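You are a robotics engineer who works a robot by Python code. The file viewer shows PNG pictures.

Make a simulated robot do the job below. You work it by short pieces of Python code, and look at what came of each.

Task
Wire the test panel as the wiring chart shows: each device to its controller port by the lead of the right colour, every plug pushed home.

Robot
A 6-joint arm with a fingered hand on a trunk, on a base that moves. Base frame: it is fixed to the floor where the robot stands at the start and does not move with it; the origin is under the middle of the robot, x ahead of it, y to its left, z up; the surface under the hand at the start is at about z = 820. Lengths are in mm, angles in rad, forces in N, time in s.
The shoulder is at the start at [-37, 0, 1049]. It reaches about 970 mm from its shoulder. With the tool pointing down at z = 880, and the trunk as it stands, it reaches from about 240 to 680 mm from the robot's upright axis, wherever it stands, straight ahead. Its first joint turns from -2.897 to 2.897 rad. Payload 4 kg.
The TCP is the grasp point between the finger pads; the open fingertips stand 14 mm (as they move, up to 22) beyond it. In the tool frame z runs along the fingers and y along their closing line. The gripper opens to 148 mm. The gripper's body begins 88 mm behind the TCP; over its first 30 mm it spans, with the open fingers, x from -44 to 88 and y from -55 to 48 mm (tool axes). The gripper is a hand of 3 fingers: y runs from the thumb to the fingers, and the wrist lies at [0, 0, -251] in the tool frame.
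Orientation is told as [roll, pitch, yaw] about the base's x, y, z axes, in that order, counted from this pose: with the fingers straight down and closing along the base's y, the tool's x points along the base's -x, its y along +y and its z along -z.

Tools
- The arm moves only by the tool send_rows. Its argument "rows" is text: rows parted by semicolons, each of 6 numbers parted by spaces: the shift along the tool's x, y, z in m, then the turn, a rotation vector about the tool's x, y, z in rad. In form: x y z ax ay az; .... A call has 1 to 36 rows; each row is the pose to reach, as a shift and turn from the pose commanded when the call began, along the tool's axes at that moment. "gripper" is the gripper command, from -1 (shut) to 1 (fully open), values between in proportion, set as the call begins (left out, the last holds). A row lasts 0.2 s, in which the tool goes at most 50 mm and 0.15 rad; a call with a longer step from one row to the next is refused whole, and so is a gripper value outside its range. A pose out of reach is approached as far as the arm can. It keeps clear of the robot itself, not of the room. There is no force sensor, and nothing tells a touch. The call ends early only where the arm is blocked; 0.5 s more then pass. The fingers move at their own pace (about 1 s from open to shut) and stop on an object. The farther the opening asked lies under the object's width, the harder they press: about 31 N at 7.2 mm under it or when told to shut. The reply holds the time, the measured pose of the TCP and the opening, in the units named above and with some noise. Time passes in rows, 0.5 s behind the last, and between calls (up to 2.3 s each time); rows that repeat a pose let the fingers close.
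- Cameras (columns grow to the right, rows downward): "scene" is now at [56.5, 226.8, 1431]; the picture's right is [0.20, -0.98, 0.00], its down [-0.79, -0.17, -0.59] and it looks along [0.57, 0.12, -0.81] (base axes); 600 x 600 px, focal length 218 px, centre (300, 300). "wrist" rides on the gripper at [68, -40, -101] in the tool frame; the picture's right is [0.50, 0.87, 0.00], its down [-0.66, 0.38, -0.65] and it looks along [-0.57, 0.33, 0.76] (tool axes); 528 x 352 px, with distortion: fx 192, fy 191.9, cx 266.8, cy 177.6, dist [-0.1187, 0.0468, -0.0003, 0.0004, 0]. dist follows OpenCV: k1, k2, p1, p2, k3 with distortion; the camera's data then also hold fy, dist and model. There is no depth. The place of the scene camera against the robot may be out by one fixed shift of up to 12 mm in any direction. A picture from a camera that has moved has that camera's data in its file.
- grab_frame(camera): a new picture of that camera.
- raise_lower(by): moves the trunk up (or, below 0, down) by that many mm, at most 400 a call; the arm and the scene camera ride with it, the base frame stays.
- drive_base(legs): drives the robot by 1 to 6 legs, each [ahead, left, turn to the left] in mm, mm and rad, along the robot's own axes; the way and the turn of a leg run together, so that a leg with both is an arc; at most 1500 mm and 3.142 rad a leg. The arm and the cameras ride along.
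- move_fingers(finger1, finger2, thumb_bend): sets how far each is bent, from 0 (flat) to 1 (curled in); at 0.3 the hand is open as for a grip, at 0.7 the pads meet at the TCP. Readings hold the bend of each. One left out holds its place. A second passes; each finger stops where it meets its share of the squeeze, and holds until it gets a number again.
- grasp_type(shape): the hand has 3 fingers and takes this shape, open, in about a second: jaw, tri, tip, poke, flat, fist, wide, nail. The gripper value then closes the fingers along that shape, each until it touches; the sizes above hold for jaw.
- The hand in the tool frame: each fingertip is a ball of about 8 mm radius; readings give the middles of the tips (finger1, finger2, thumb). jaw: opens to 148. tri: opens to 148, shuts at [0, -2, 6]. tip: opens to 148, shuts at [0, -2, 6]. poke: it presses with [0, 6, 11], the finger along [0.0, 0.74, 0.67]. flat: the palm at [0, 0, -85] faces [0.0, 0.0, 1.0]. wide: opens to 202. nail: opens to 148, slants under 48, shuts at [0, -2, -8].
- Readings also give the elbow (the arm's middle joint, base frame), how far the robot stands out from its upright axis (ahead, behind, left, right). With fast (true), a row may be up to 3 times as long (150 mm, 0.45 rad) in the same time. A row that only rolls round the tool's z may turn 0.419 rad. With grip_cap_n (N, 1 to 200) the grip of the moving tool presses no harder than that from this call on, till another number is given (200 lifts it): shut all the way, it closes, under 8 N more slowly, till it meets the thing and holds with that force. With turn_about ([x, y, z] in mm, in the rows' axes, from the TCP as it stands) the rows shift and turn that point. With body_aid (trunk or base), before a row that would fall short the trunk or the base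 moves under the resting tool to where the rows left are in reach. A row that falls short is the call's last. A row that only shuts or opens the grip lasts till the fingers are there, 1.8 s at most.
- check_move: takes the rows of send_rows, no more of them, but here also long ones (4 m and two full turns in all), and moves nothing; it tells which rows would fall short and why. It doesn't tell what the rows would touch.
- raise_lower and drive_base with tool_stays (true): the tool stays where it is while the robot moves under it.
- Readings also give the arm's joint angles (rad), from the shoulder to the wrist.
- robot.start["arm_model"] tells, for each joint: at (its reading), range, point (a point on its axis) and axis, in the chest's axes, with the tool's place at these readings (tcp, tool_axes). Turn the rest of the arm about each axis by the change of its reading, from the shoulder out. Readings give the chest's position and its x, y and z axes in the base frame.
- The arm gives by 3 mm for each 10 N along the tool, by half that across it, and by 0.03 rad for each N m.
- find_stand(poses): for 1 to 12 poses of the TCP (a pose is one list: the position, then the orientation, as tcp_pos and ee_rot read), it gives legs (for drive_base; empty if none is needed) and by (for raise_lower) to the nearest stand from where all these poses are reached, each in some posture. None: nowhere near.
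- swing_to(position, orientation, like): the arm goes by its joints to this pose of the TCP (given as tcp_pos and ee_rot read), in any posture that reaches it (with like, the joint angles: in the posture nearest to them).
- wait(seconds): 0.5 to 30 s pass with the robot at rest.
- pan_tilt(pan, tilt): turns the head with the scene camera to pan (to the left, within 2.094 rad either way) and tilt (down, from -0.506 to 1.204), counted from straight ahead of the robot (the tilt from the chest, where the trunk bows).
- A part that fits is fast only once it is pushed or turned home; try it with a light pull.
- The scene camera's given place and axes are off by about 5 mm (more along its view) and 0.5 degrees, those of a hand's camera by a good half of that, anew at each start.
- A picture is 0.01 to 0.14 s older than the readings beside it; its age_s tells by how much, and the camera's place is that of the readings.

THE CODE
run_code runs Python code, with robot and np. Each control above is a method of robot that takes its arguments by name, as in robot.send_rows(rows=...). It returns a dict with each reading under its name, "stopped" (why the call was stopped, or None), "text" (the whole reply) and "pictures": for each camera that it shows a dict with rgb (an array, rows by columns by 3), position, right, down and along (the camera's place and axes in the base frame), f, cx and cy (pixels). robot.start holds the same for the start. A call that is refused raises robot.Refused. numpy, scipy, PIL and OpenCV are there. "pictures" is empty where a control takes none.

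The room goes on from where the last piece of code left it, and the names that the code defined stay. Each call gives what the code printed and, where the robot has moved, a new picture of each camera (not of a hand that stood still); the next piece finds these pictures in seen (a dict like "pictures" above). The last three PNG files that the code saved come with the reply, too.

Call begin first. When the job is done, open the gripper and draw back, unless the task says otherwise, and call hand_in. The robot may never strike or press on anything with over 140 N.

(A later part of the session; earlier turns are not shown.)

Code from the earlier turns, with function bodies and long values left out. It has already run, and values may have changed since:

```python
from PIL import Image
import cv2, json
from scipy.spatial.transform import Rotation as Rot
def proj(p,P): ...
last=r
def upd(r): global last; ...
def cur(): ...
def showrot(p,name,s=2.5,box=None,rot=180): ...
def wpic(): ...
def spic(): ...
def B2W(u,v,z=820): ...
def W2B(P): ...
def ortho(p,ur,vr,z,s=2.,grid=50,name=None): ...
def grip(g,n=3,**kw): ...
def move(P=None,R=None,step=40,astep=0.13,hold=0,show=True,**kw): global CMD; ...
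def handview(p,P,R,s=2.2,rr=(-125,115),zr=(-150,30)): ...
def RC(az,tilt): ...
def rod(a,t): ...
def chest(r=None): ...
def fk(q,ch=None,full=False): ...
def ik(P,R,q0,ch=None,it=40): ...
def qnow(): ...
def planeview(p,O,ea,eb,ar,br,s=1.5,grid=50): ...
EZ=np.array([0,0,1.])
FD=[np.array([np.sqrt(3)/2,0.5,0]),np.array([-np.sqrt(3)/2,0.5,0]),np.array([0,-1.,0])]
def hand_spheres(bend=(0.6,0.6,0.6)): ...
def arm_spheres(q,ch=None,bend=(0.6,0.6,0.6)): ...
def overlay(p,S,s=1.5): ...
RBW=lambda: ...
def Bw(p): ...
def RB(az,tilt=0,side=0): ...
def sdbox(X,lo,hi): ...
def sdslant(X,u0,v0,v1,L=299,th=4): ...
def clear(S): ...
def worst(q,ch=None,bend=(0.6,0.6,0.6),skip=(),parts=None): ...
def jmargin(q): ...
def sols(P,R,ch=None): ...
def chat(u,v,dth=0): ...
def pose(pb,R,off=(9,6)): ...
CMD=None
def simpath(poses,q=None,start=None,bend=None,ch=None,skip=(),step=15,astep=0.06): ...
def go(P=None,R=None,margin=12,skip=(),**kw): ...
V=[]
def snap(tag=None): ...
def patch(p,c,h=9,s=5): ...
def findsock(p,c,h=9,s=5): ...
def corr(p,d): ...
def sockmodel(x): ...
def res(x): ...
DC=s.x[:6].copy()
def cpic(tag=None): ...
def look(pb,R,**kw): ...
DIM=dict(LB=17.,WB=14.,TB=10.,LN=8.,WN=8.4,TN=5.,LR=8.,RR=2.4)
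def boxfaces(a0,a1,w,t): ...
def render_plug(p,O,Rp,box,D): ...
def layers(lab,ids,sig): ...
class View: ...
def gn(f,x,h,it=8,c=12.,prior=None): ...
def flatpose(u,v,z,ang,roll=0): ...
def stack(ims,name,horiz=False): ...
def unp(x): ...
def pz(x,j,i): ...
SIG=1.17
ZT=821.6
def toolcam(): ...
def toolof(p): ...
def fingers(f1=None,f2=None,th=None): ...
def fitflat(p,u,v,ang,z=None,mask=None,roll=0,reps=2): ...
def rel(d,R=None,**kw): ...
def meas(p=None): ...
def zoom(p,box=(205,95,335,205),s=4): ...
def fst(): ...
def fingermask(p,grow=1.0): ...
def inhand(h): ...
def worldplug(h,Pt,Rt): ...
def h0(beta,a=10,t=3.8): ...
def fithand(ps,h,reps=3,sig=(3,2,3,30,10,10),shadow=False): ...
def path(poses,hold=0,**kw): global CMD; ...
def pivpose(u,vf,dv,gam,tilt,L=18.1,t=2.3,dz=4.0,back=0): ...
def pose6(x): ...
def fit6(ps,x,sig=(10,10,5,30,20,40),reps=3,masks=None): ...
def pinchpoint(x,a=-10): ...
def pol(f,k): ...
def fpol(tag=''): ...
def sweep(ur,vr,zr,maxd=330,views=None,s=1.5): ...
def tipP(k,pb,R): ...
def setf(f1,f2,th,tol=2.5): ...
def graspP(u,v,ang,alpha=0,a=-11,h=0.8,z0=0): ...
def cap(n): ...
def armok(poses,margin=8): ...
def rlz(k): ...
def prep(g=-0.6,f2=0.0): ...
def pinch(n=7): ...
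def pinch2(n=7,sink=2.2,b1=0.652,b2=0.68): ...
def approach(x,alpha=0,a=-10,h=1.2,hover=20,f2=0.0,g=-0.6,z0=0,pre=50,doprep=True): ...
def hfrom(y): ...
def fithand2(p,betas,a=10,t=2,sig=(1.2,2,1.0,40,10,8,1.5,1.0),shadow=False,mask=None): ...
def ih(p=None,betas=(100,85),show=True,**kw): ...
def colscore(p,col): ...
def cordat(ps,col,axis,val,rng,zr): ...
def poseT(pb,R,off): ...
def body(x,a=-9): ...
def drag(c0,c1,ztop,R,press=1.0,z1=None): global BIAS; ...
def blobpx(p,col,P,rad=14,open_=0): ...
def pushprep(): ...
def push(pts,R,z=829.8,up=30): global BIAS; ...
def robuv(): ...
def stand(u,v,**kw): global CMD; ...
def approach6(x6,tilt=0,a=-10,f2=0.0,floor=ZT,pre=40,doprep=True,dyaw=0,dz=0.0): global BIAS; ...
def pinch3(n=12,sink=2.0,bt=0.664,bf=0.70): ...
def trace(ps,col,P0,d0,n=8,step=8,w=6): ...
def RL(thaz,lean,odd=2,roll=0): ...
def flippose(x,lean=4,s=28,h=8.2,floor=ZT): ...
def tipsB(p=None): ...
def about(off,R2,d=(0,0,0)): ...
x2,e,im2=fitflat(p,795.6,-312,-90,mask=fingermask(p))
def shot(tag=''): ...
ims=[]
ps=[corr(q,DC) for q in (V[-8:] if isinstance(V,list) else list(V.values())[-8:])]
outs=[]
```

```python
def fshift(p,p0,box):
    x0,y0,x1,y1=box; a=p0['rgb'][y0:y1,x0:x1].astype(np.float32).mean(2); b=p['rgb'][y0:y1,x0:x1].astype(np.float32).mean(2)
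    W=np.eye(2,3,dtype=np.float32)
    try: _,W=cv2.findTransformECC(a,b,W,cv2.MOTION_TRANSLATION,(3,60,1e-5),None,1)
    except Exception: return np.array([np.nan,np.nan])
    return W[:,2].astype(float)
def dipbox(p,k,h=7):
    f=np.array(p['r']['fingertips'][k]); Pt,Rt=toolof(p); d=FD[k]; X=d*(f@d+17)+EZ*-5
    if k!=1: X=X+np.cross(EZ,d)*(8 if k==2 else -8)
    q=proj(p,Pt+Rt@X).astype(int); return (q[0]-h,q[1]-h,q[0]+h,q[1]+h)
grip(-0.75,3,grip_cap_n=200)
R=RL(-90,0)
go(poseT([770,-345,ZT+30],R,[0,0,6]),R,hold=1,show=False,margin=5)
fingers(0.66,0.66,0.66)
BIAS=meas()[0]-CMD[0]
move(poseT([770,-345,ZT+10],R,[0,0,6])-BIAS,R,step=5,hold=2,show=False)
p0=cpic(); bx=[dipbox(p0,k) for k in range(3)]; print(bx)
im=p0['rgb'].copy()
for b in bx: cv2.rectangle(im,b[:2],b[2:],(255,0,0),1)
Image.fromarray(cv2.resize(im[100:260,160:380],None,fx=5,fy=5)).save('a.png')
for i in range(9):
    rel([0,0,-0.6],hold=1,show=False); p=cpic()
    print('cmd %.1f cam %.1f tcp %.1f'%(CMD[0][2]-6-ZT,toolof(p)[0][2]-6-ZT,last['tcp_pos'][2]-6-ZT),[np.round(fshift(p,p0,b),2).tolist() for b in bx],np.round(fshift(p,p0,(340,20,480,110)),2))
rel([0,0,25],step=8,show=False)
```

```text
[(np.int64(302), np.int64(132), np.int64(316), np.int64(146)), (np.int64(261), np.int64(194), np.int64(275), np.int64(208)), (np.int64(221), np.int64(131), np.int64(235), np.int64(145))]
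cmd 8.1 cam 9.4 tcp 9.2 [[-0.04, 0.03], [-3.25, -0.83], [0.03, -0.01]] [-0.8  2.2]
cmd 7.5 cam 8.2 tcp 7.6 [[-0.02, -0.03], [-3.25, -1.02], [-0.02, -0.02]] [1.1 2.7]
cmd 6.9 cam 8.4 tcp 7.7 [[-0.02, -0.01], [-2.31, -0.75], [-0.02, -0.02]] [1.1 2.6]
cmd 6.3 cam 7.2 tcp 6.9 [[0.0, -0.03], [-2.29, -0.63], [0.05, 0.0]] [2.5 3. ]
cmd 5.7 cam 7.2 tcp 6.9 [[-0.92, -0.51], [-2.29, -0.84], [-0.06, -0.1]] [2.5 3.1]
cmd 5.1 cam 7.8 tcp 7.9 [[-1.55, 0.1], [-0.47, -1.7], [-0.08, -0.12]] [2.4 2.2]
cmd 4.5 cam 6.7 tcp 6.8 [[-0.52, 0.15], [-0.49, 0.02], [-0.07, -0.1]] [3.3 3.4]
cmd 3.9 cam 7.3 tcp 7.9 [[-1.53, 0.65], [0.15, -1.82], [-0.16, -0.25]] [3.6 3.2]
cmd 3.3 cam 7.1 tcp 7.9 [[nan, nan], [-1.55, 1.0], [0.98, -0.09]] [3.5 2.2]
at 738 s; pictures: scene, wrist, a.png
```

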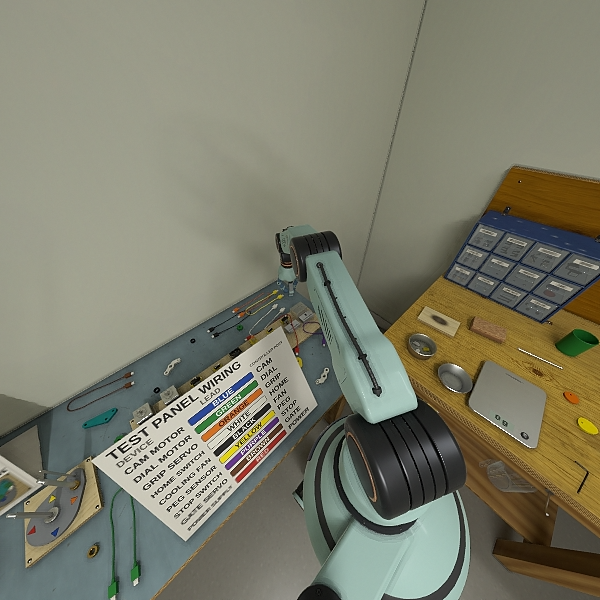

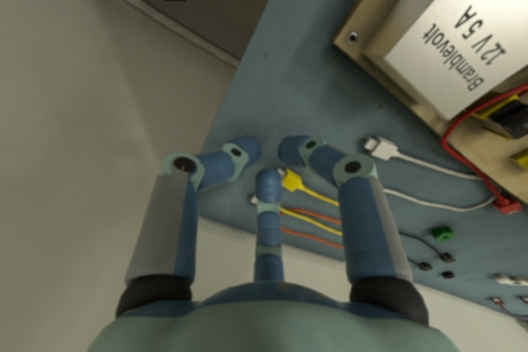

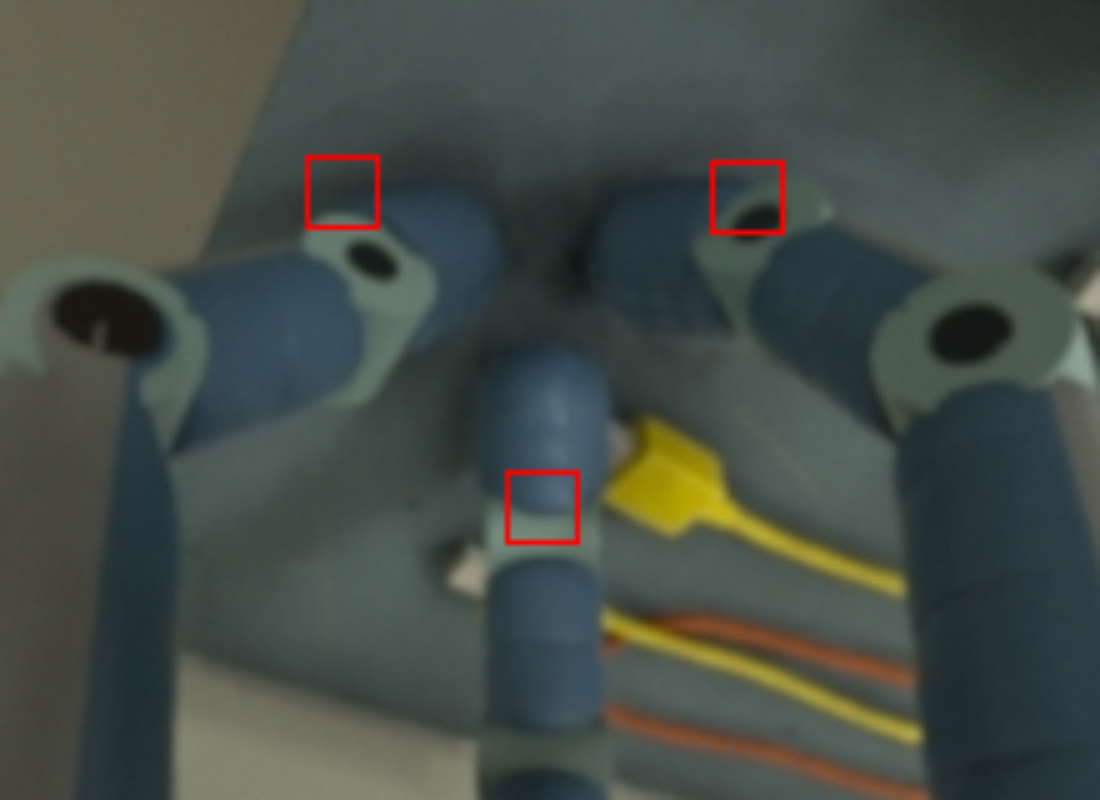

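```python
def fit1(p,x,pitch=8):
    x6,e,_=fit6([p],[*x[:2],ZT+4.3,x[2],pitch,3],sig=(3,3,.3,5,15,3)); return x6
def shot(tag='',fit=None):
    p=cpic(); ims.append(zoom(p,(205,105,325,205),6)); print(tag,np.round(tipsB(p)[:,2]-ZT,1),last['bend'],last['fingertips'],'' if fit is None else fit1(p,fit)); return p
def grid(ims,n=3,name='a.png',s=1.0):
    rows=[np.hstack(ims[i:i+n]) for i in range(0,len(ims),n)]; 
    if s!=1: rows=[cv2.resize(r,None,fx=s,fy=s,interpolation=cv2.INTER_AREA) for r in rows]
    stack(rows,name)
x=np.array([795.5,-317,-99]); P,R=flippose(x,lean=5,s=28,h=7.3)
rel([0,0,15],show=False); fingers(0.665,0.665,0.573)
go(P+[0,0,32]-BIAS,R,hold=2,show=False,margin=5)
p=cpic(); x2,e,im2=fitflat(p,*x,mask=fingermask(p)); print(x2,e)
P,R=flippose(x2,lean=5,s=28,h=7.3)
Pt,Rt=toolof(p); d=P-Pt; d[2]=P[2]-meas(p)[0][2]
rel(d+[0,0,8],R,step=10,hold=2,show=False); ims=[]
p=shot('hover',x2); print(tipsB(p)); dz=P[2]-meas(p)[0][2]
rel([0,0,dz-0.3],step=1.5,hold=2,show=False); p=shot('down',x2); print(tipsB(p))
fingers(0.68,0.68,None); shot('0.68',x2)
fingers(0.69,0.69,None); shot('0.69',x2)
grid(ims,2)
```

```text
[ 795.8 -315.6  -96. ] 8.511991343753303
hover [15.3 15.3 19.3] [0.66, 0.66, 0.57] [[13.0, 8.0, 6.3], [-14.5, 7.8, 6.3], [0.1, -32.3, 5.8]] [ 795.2 -315.2  826.   -97.8   -2.8   -0.3]
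[[ 786.2 -282.   836.9]
 [ 813.5 -285.2  836.9]
 [ 794.8 -323.3  840.9]]
down [ 7.6  7.  10.6] [0.66, 0.66, 0.58] [[14.0, 6.1, 6.1], [-13.1, 7.6, 6.7], [0.0, -31.1, 6.4]] [ 795.2 -314.7  825.8  -97.4   11.5    1.1]
[[ 785.7 -284.3  829.2]
 [ 812.8 -285.7  828.6]
 [ 795.7 -322.6  832.2]]
0.68 [ 9.   8.7 13.4] [0.67, 0.66, 0.55] [[12.7, 7.3, 3.5], [-12.7, 9.4, 3.7], [0.0, -30.5, 2.3]] [ 796.4 -315.7  825.9 -102.7    7.7    6. ]
0.69 [ 8.3  7.7 13.1] [0.65, 0.69, 0.55] [[15.7, 8.4, 6.0], [-8.7, 3.9, 7.0], [-1.0, -34.2, 5.0]] [ 795.9 -315.3  825.   -88.4   23.   -14. ]
at 747 s; pictures: scene, wrist, a.png
```

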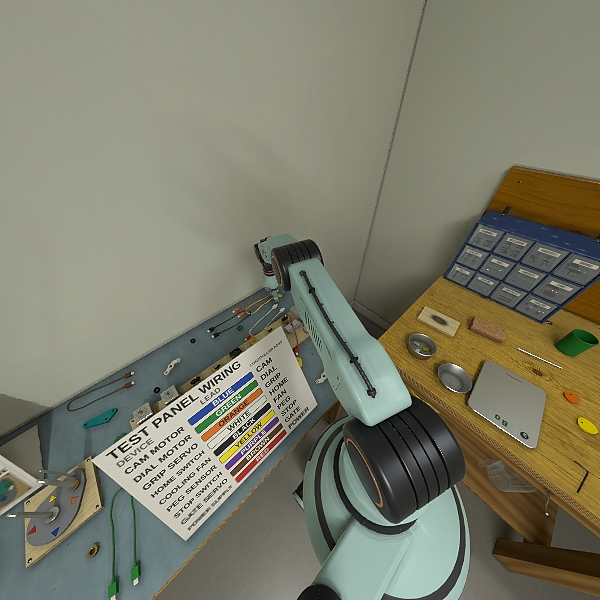

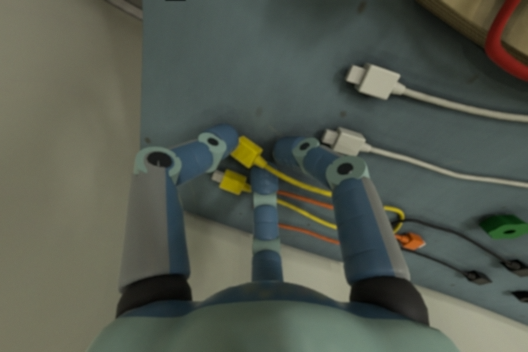

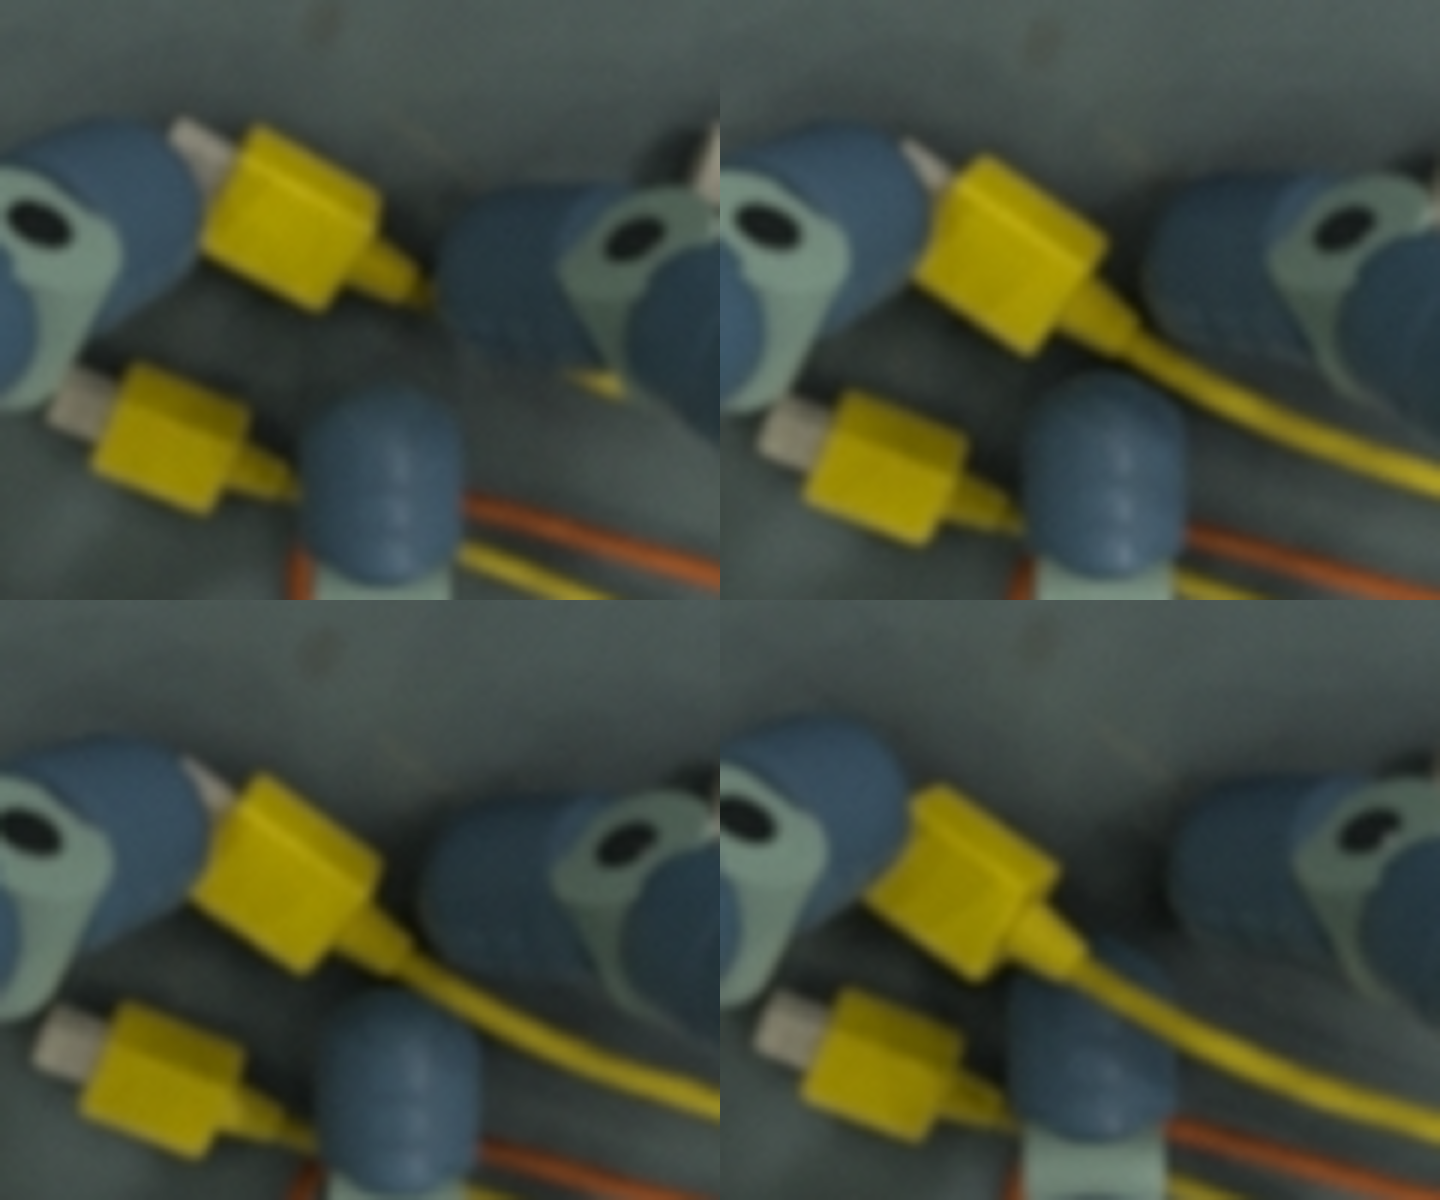

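```python
ims=[]
shot('now',x2)
move(*about([0,-33,6],RL(x2[2],2.8)),hold=1,show=False); shot('up',x2)
fingers(0.69,None,None); shot('f1',x2)
move(*about([0,4.5,6],RL(x2[2],10),(0,0,1.5)),astep=0.04,hold=1,show=False); shot('10',x2)
grid(ims,2)
```

```text
now [ 8.3  7.8 13.3] [0.65, 0.69, 0.55] [[15.7, 8.4, 6.0], [-8.7, 3.9, 7.0], [-1.0, -34.2, 5.0]] [ 800.6 -315.1  825.6  -84.4   34.1   22.4]
up [ 8.5  8.6 10.5] [0.68, 0.69, 0.57] [[9.6, 6.2, 5.9], [-7.6, 5.4, 5.8], [0.2, -33.0, 6.0]] [ 797.9 -317.5  825.7  -94.3   18.1   -5.8]
f1 [ 7.6  9.1 10.8] [0.7, 0.69, 0.57] [[5.2, 2.0, 7.3], [-9.6, 4.7, 5.7], [0.2, -33.0, 6.0]] [ 799.7 -316.7  825.7  -97.9   24.6    2.9]
10 [ 9.2 10.6 16.7] [0.68, 0.7, 0.58] [[9.2, 9.6, 6.0], [-7.0, 6.3, 5.2], [-0.1, -27.8, 4.8]] [ 794.5 -313.1  825.7  -82.8   26.1   -9.8]
at 752 s; pictures: scene, wrist, a.png
```

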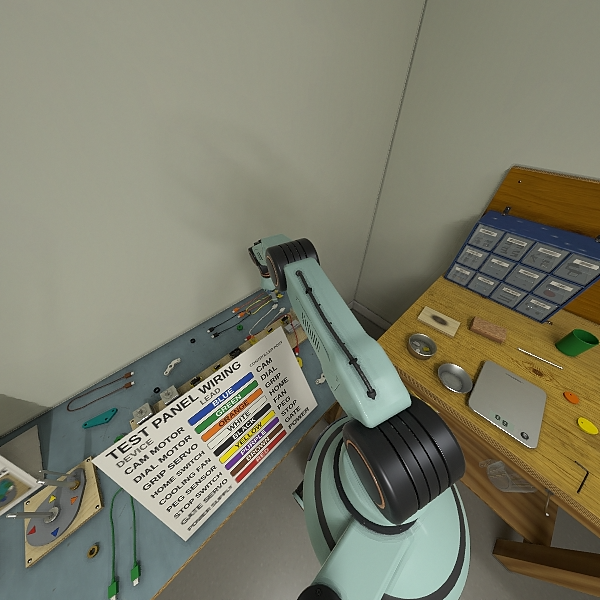

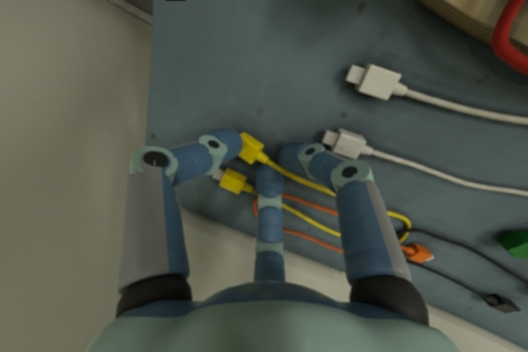

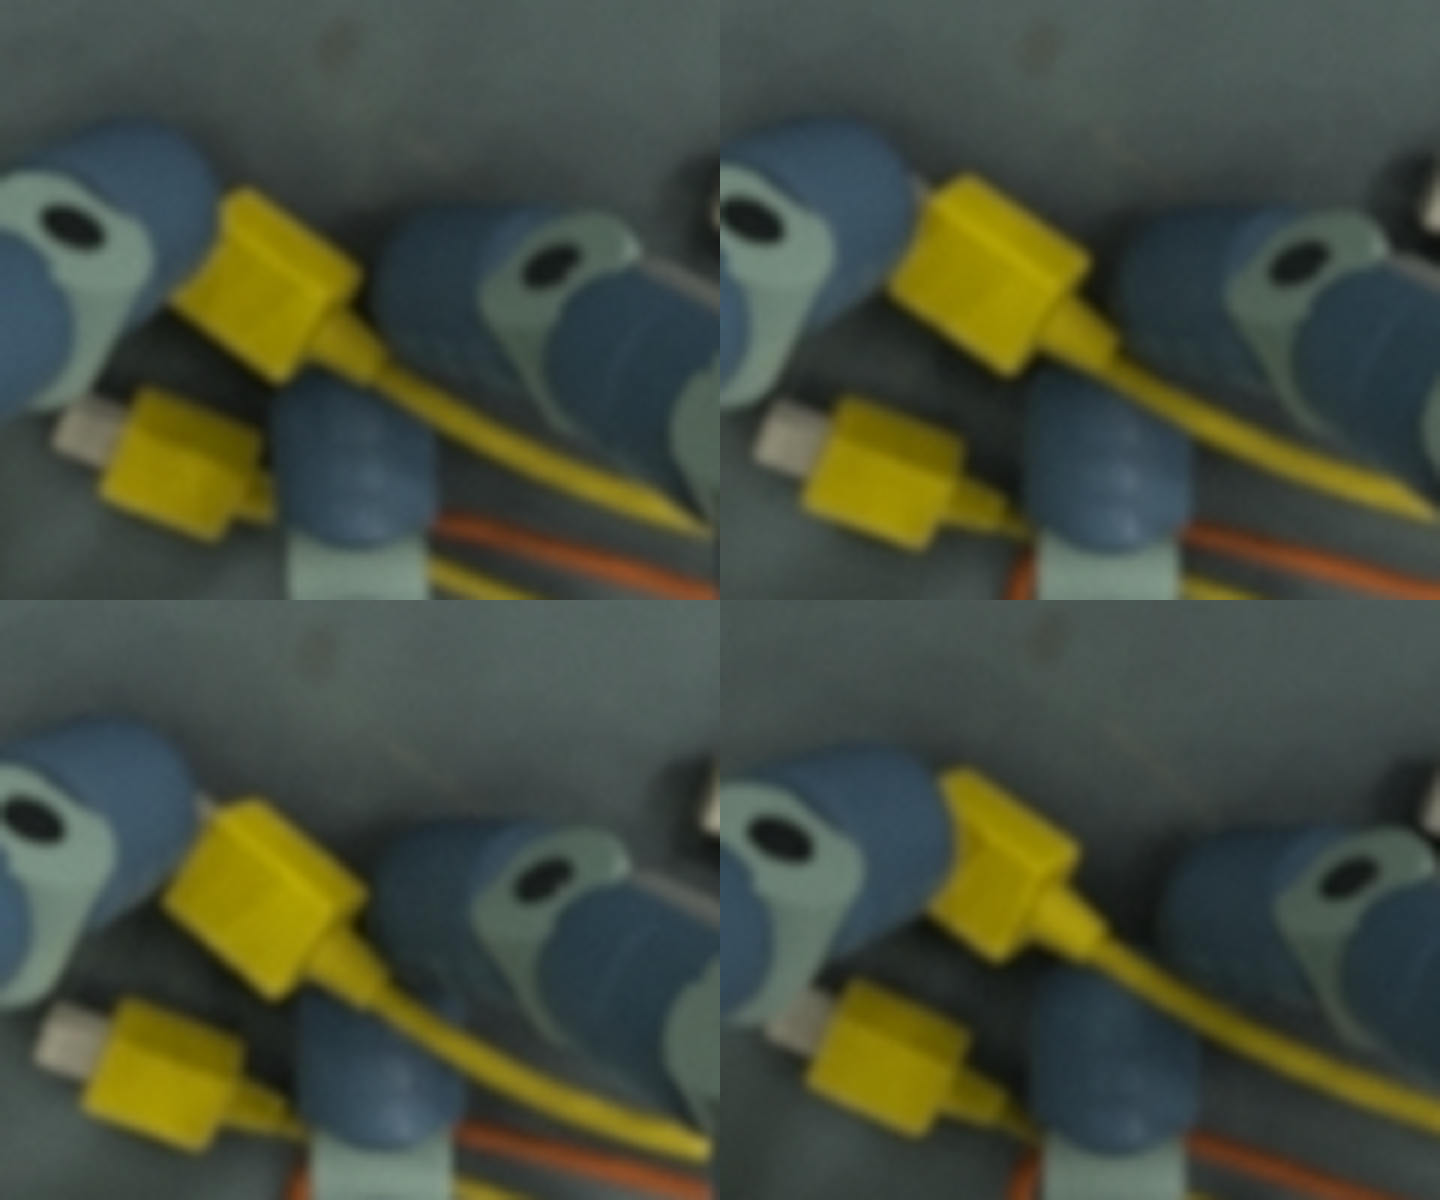

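```python
ims=[]
cap(10); fingers(0.695,0.695,0.58); shot('calm')
move(*about([0,4.5,6],RL(x2[2],28),(0,0,4)),astep=0.05,hold=1,show=False); shot('28')
dn=Bw([np.cos(np.radians(x2[2])),np.sin(np.radians(x2[2])),0])
rel(dn*2+[0,0,6],step=2,show=False); fingers(None,None,0.63); shot('a')
rel(dn*3+[0,0,6],step=2,show=False); fingers(None,None,0.665); shot('b')
grid(ims,2)
```

```text
calm [10.2  9.7 15.9] [0.69, 0.69, 0.57] [[9.3, 5.0, 5.5], [-8.5, 5.1, 6.0], [-0.3, -31.6, 6.0]] 
28 [13.  12.6 29.7] [0.69, 0.69, 0.57] [[9.3, 5.0, 5.5], [-8.5, 5.1, 6.0], [-0.3, -31.6, 6.0]] 
a [18.3 17.9 30.2] [0.69, 0.69, 0.63] [[9.3, 5.0, 5.5], [-8.5, 5.1, 6.0], [0.2, -21.1, 5.9]] 
b [24.9 24.5 34. ] [0.69, 0.69, 0.66] [[9.3, 5.0, 5.5], [-8.5, 5.1, 6.0], [-0.4, -15.3, 6.0]]
at 761 s; pictures: scene, wrist, a.png
```

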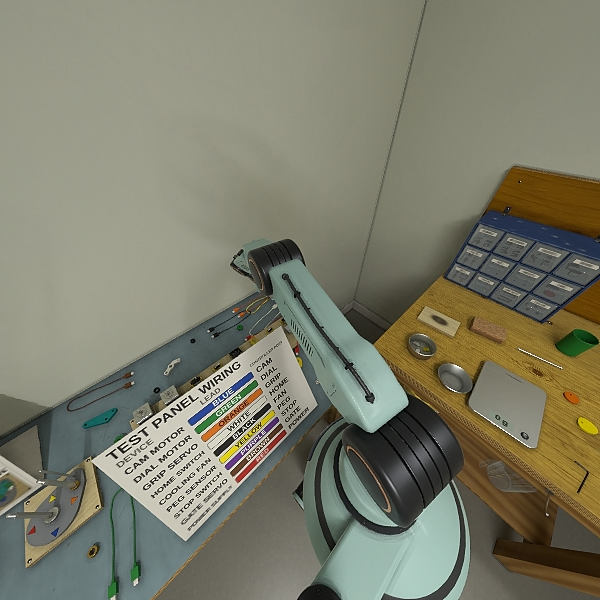

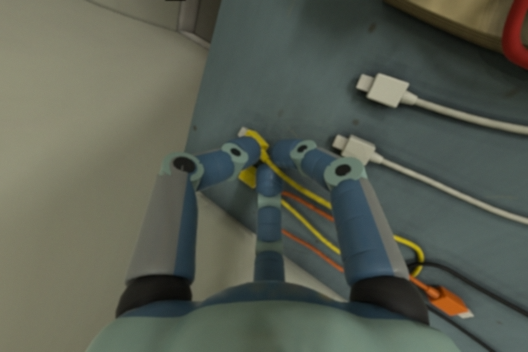

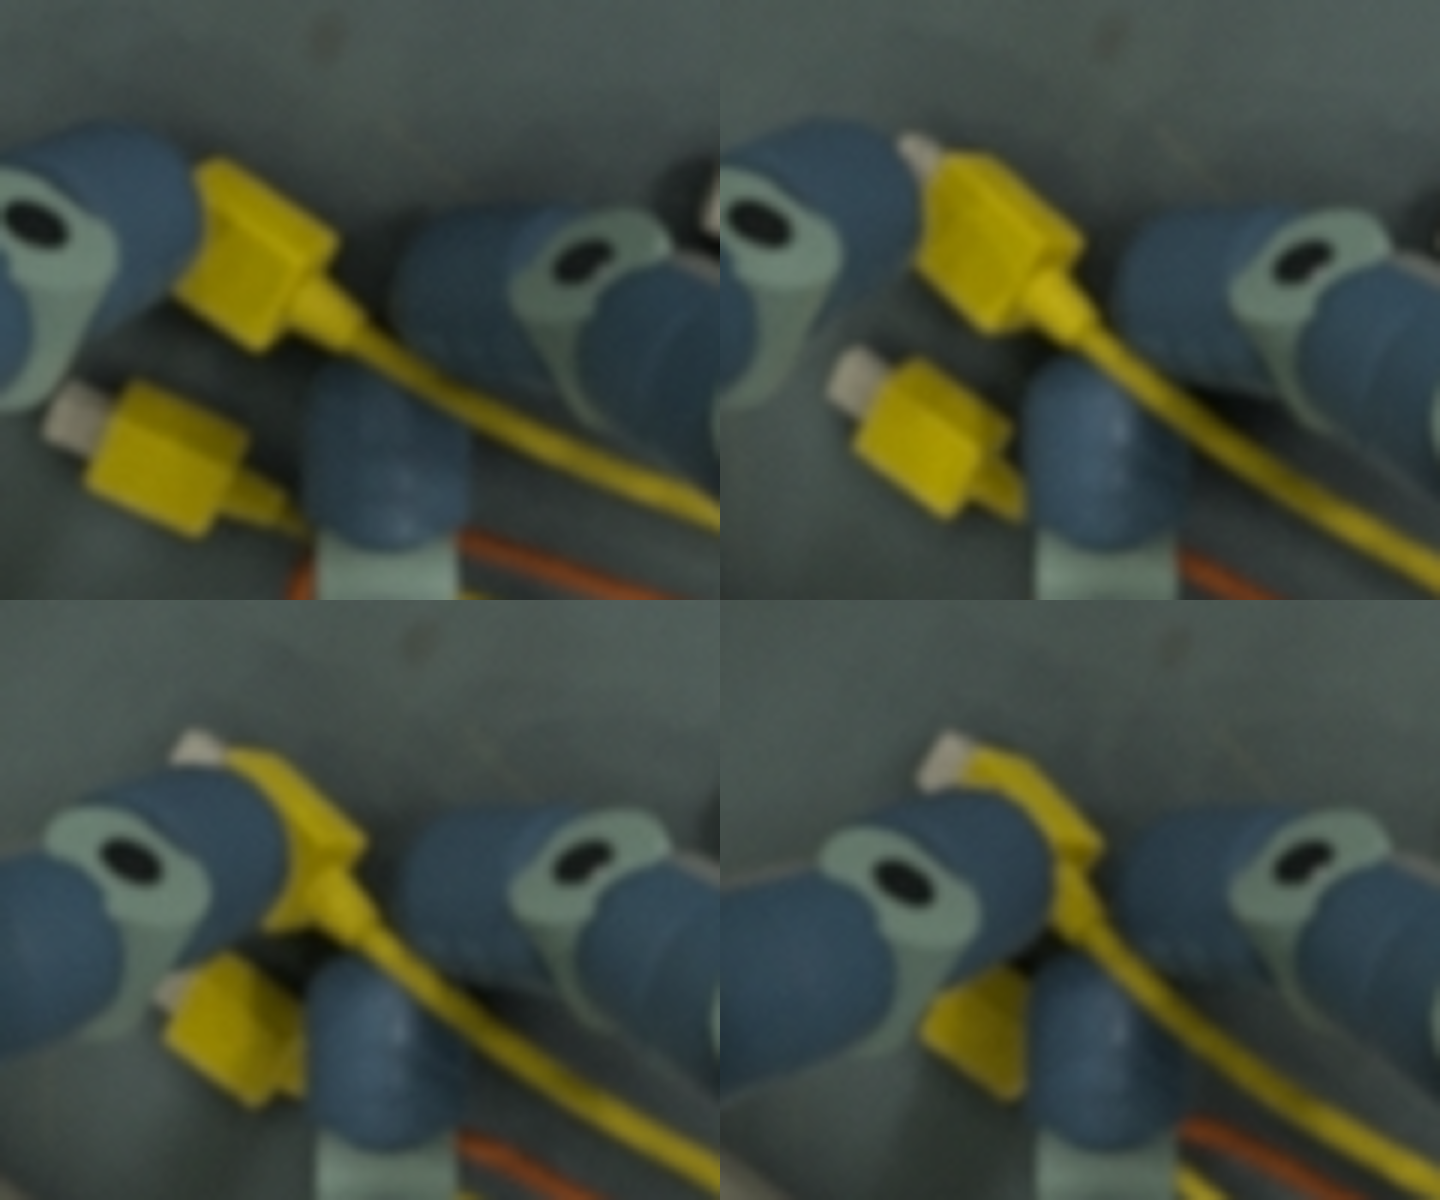

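```python
ims=[]
rel(dn*3+[0,0,4],step=2,show=False); fingers(None,None,0.69); shot('a')
fingers(0.705,0.705,0.705); upd(robot.wait(seconds=0.6)); shot('b')
rel([0,0,15],step=3,hold=1,show=False); shot('c')
move(*about([0,0,6],RL(x2[2],0),(0,0,25)),astep=0.06,hold=2,show=False); p=shot('d')
grid(ims,2)
```

```text
a [27.7 27.8 34.3] [0.69, 0.68, 0.69] [[8.8, 6.0, 5.6], [-9.2, 5.3, 5.9], [0.0, -8.4, 5.8]] 
b [26.  27.8 33.7] [0.69, 0.7, 0.7] [[7.4, 5.5, 7.8], [-7.0, 3.7, 6.8], [-0.4, -6.3, 5.4]] 
c [40.8 41.5 48.5] [0.69, 0.69, 0.7] [[7.4, 5.5, 7.8], [-7.8, 5.7, 7.0], [-0.5, -7.3, 5.9]] 
d [71.4 70.3 71. ] [0.69, 0.69, 0.7] [[8.1, 4.9, 5.5], [-8.4, 5.3, 6.6], [0.6, -7.3, 5.9]]
at 771 s; pictures: scene, wrist, a.png
```

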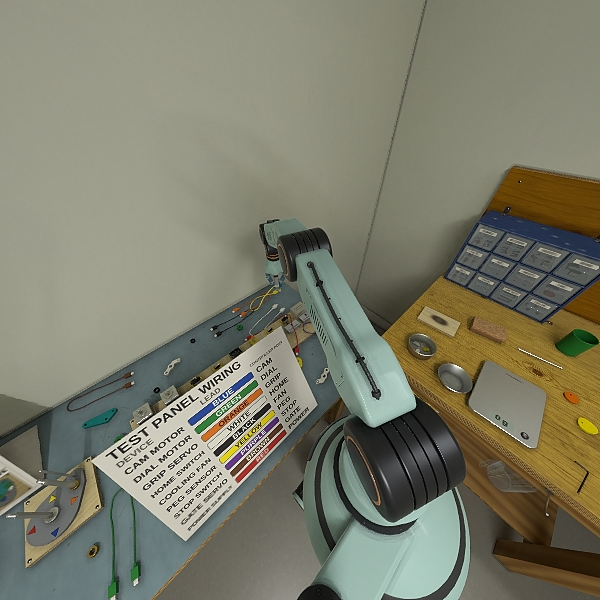

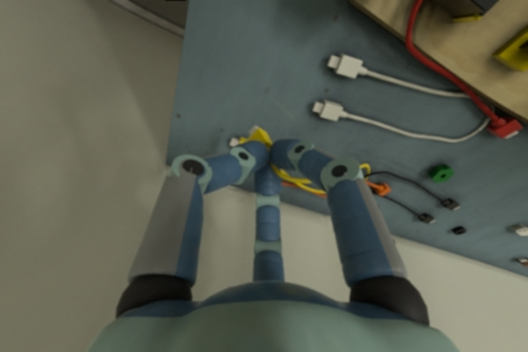

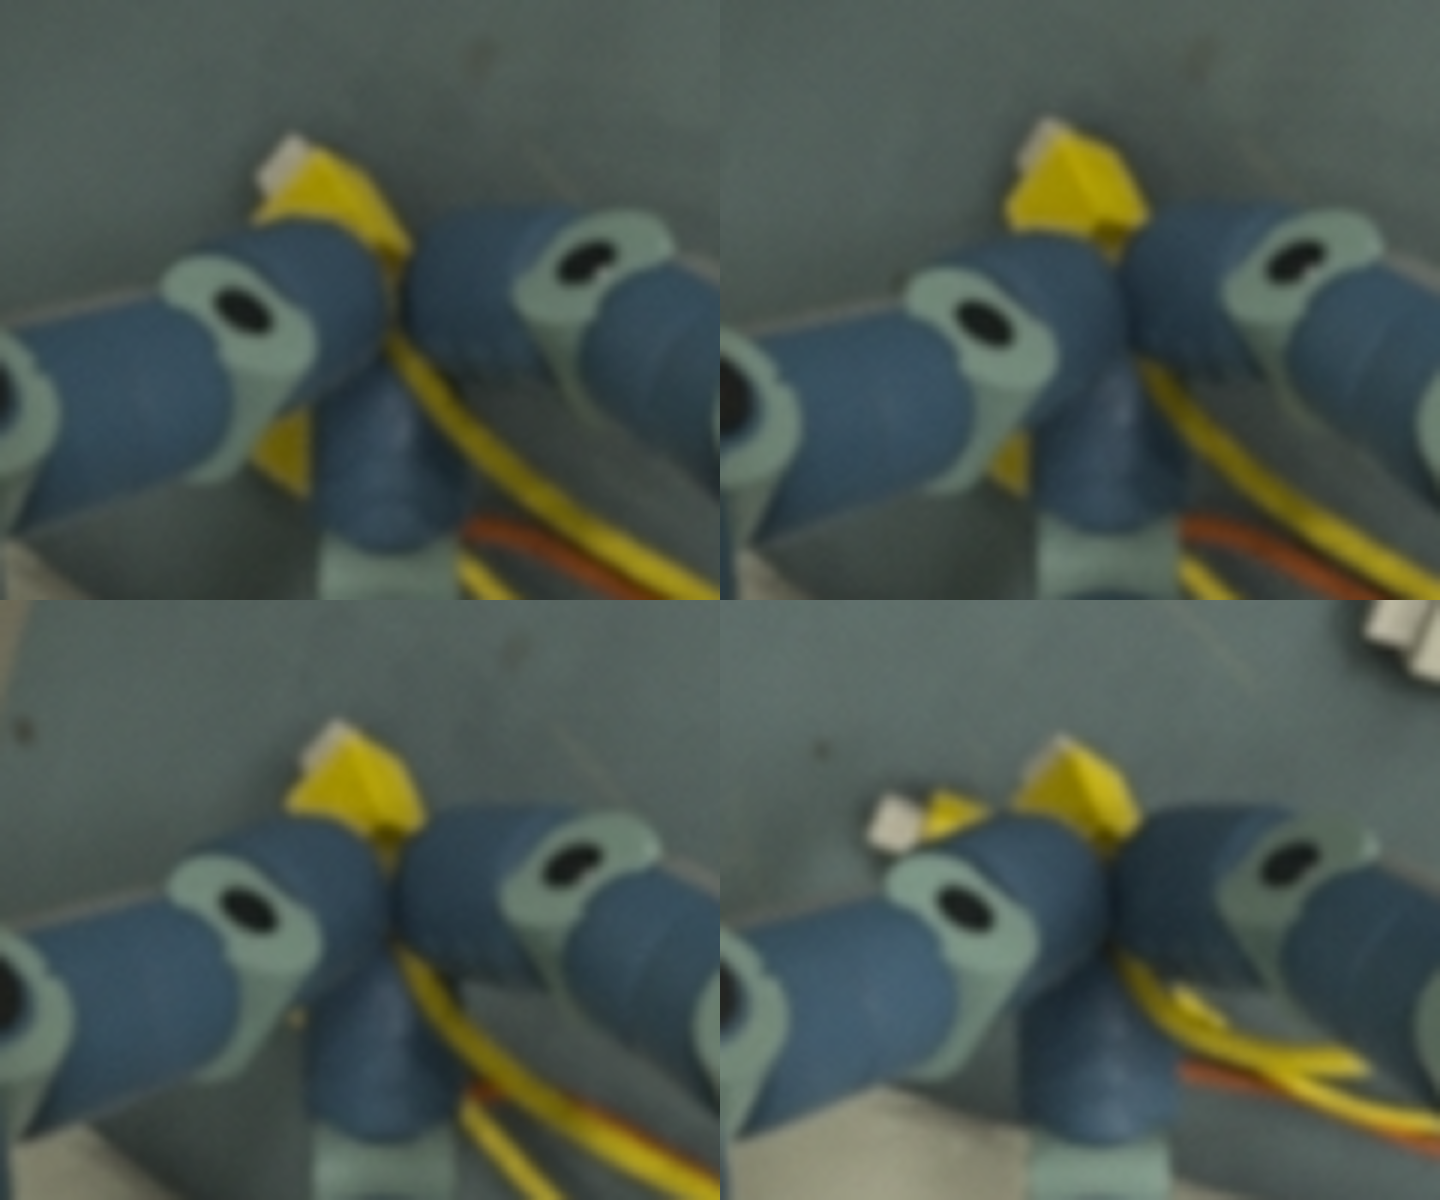

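```python
def inpose(y):
    """y: ox,oy at the ring plane, d to the shoulder, lean toward +x, toward +y (deg), twist (deg, about tool z)"""
    Rl=Rot.from_rotvec(np.radians([-y[4],y[3],0]))*Rot.from_rotvec([0,0,np.radians(y[5])]); M=Rl.as_matrix()
    Rp=np.stack([M[:,2],M[:,0],M[:,1]],1)
    return np.array([y[0],y[1],6.])+y[2]*Rp[:,0],Rp
def inworld(y,T):
    O,Rp=inpose(y); return T[0]+T[1]@O,T[1]@Rp
def fitin(p,starts,sig=(1.2,1.2,5,20,20,40),mask=None,shadow=False,yp=None):
    T=toolof(p); m=fingermask(p) if mask is None else mask; out=[]
    for y in starts:
        y=np.array(y,float); y0=y.copy() if yp is None else np.array(yp,float)
        for rep in range(3):
            v=View(p,*inworld(y,T),mask=m,band=5 if rep==0 else 3,shadow=shadow)
            y,e,H=gn(lambda y:v.res(*inworld(y,T),DIM,SIG),y,[.3,.3,.4,1,1,2.5],prior=(y0,25/np.array(sig,float)),it=6)
        out.append((e,y,v))
    out.sort(key=lambda o:o[0]); e,y,v=out[0]
    return y,e,v.show(*inworld(y,T),sig=SIG),[(round(o[0],1),np.round(o[1],1).tolist()) for o in out]
import time
p=corr(V[-2],DC); t0=time.time()
y,e,im,al=fitin(p,[[0,0,28,0,0,t] for t in (-25,0,25)]+[[0,0,28,-5,8,t] for t in (-25,25)])
for a in al: print(a)
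print(time.time()-t0)
stack([cv2.resize(im,None,fx=2,fy=2),zoom(p,(235,110,295,160),14)],'a.png')
```

```text
(np.float64(7.8), [0.5, 0.8, 29.3, 0.8, -16.0, 10.5])
(np.float64(7.8), [0.1, 1.3, 30.2, 0.7, -16.1, 10.3])
(np.float64(8.0), [-0.1, 1.5, 31.0, -0.4, -15.2, 6.0])
(np.float64(8.3), [1.3, 0.0, 28.0, -0.0, -15.6, 8.0])
(np.float64(8.7), [0.5, -0.2, 28.5, 2.1, -14.5, 15.0])
2.058185577392578
at 771 s; pictures: a.png
```

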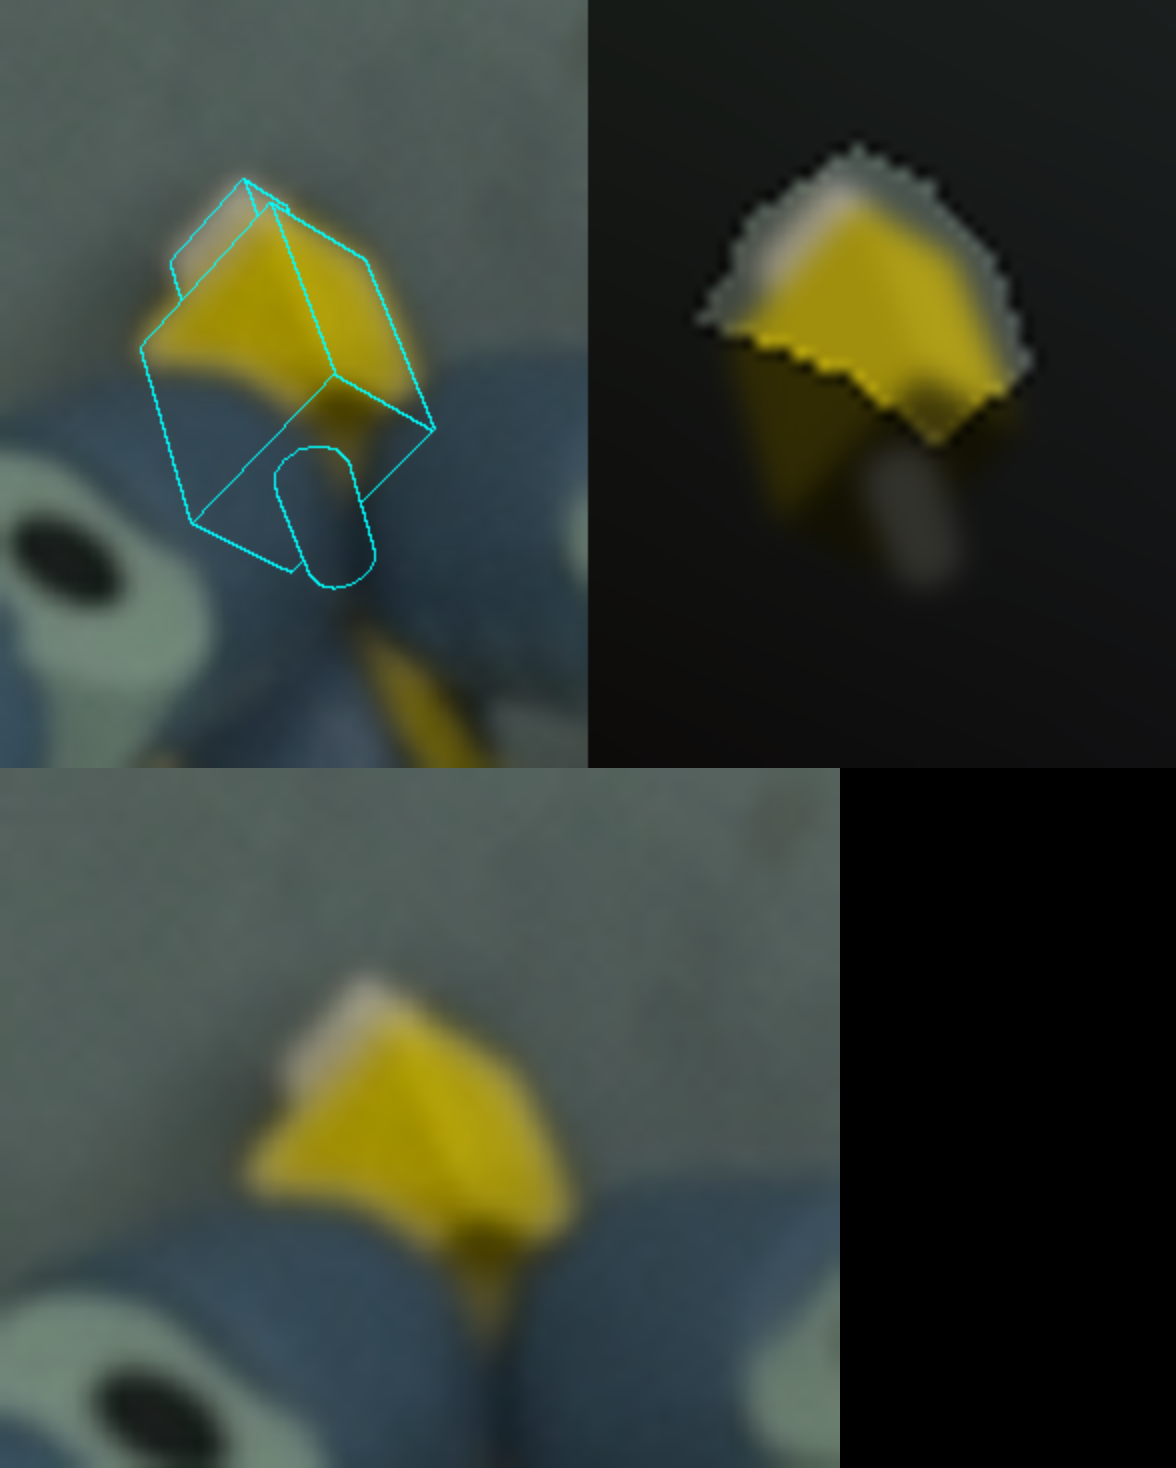

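```python
R=RL(-90,0)
go(poseT([770,-260,960],R,[0,0,6]),R,step=20,show=False)
go(poseT([690,-150,960],R,[0,0,6]),R,step=20,show=False); p1=cpic()
go(poseT([615,-55,950],R,[0,0,6]),R,step=15,show=False); p2=cpic()
R=RL(-90,-8)
go(poseT([621,-76,852.6+38+20],R,[0,0,6]),R,step=10,hold=3,show=False,margin=5); p=cpic()
y,e,im,al=fitin(p,[[0,0,30,0,-8,t] for t in (-15,10,35)],yp=[0,0,30,0,-8,10]); print(al)
stack([p1['rgb'],p2['rgb']],'b.png',True)
stack([cv2.resize(im,None,fx=2,fy=2),zoom(p,(205,85,335,175),9)],'a.png')
```

```text
[(np.float64(9.1), [1.3, 0.3, 30.6, -4.8, -11.9, 49.5]), (np.float64(9.2), [0.1, -1.0, 32.6, -4.1, -7.6, 41.5]), (np.float64(9.8), [1.2, 0.7, 33.2, -9.1, -7.3, -22.3])]
at 779 s; pictures: scene, wrist, b.png, a.png
```

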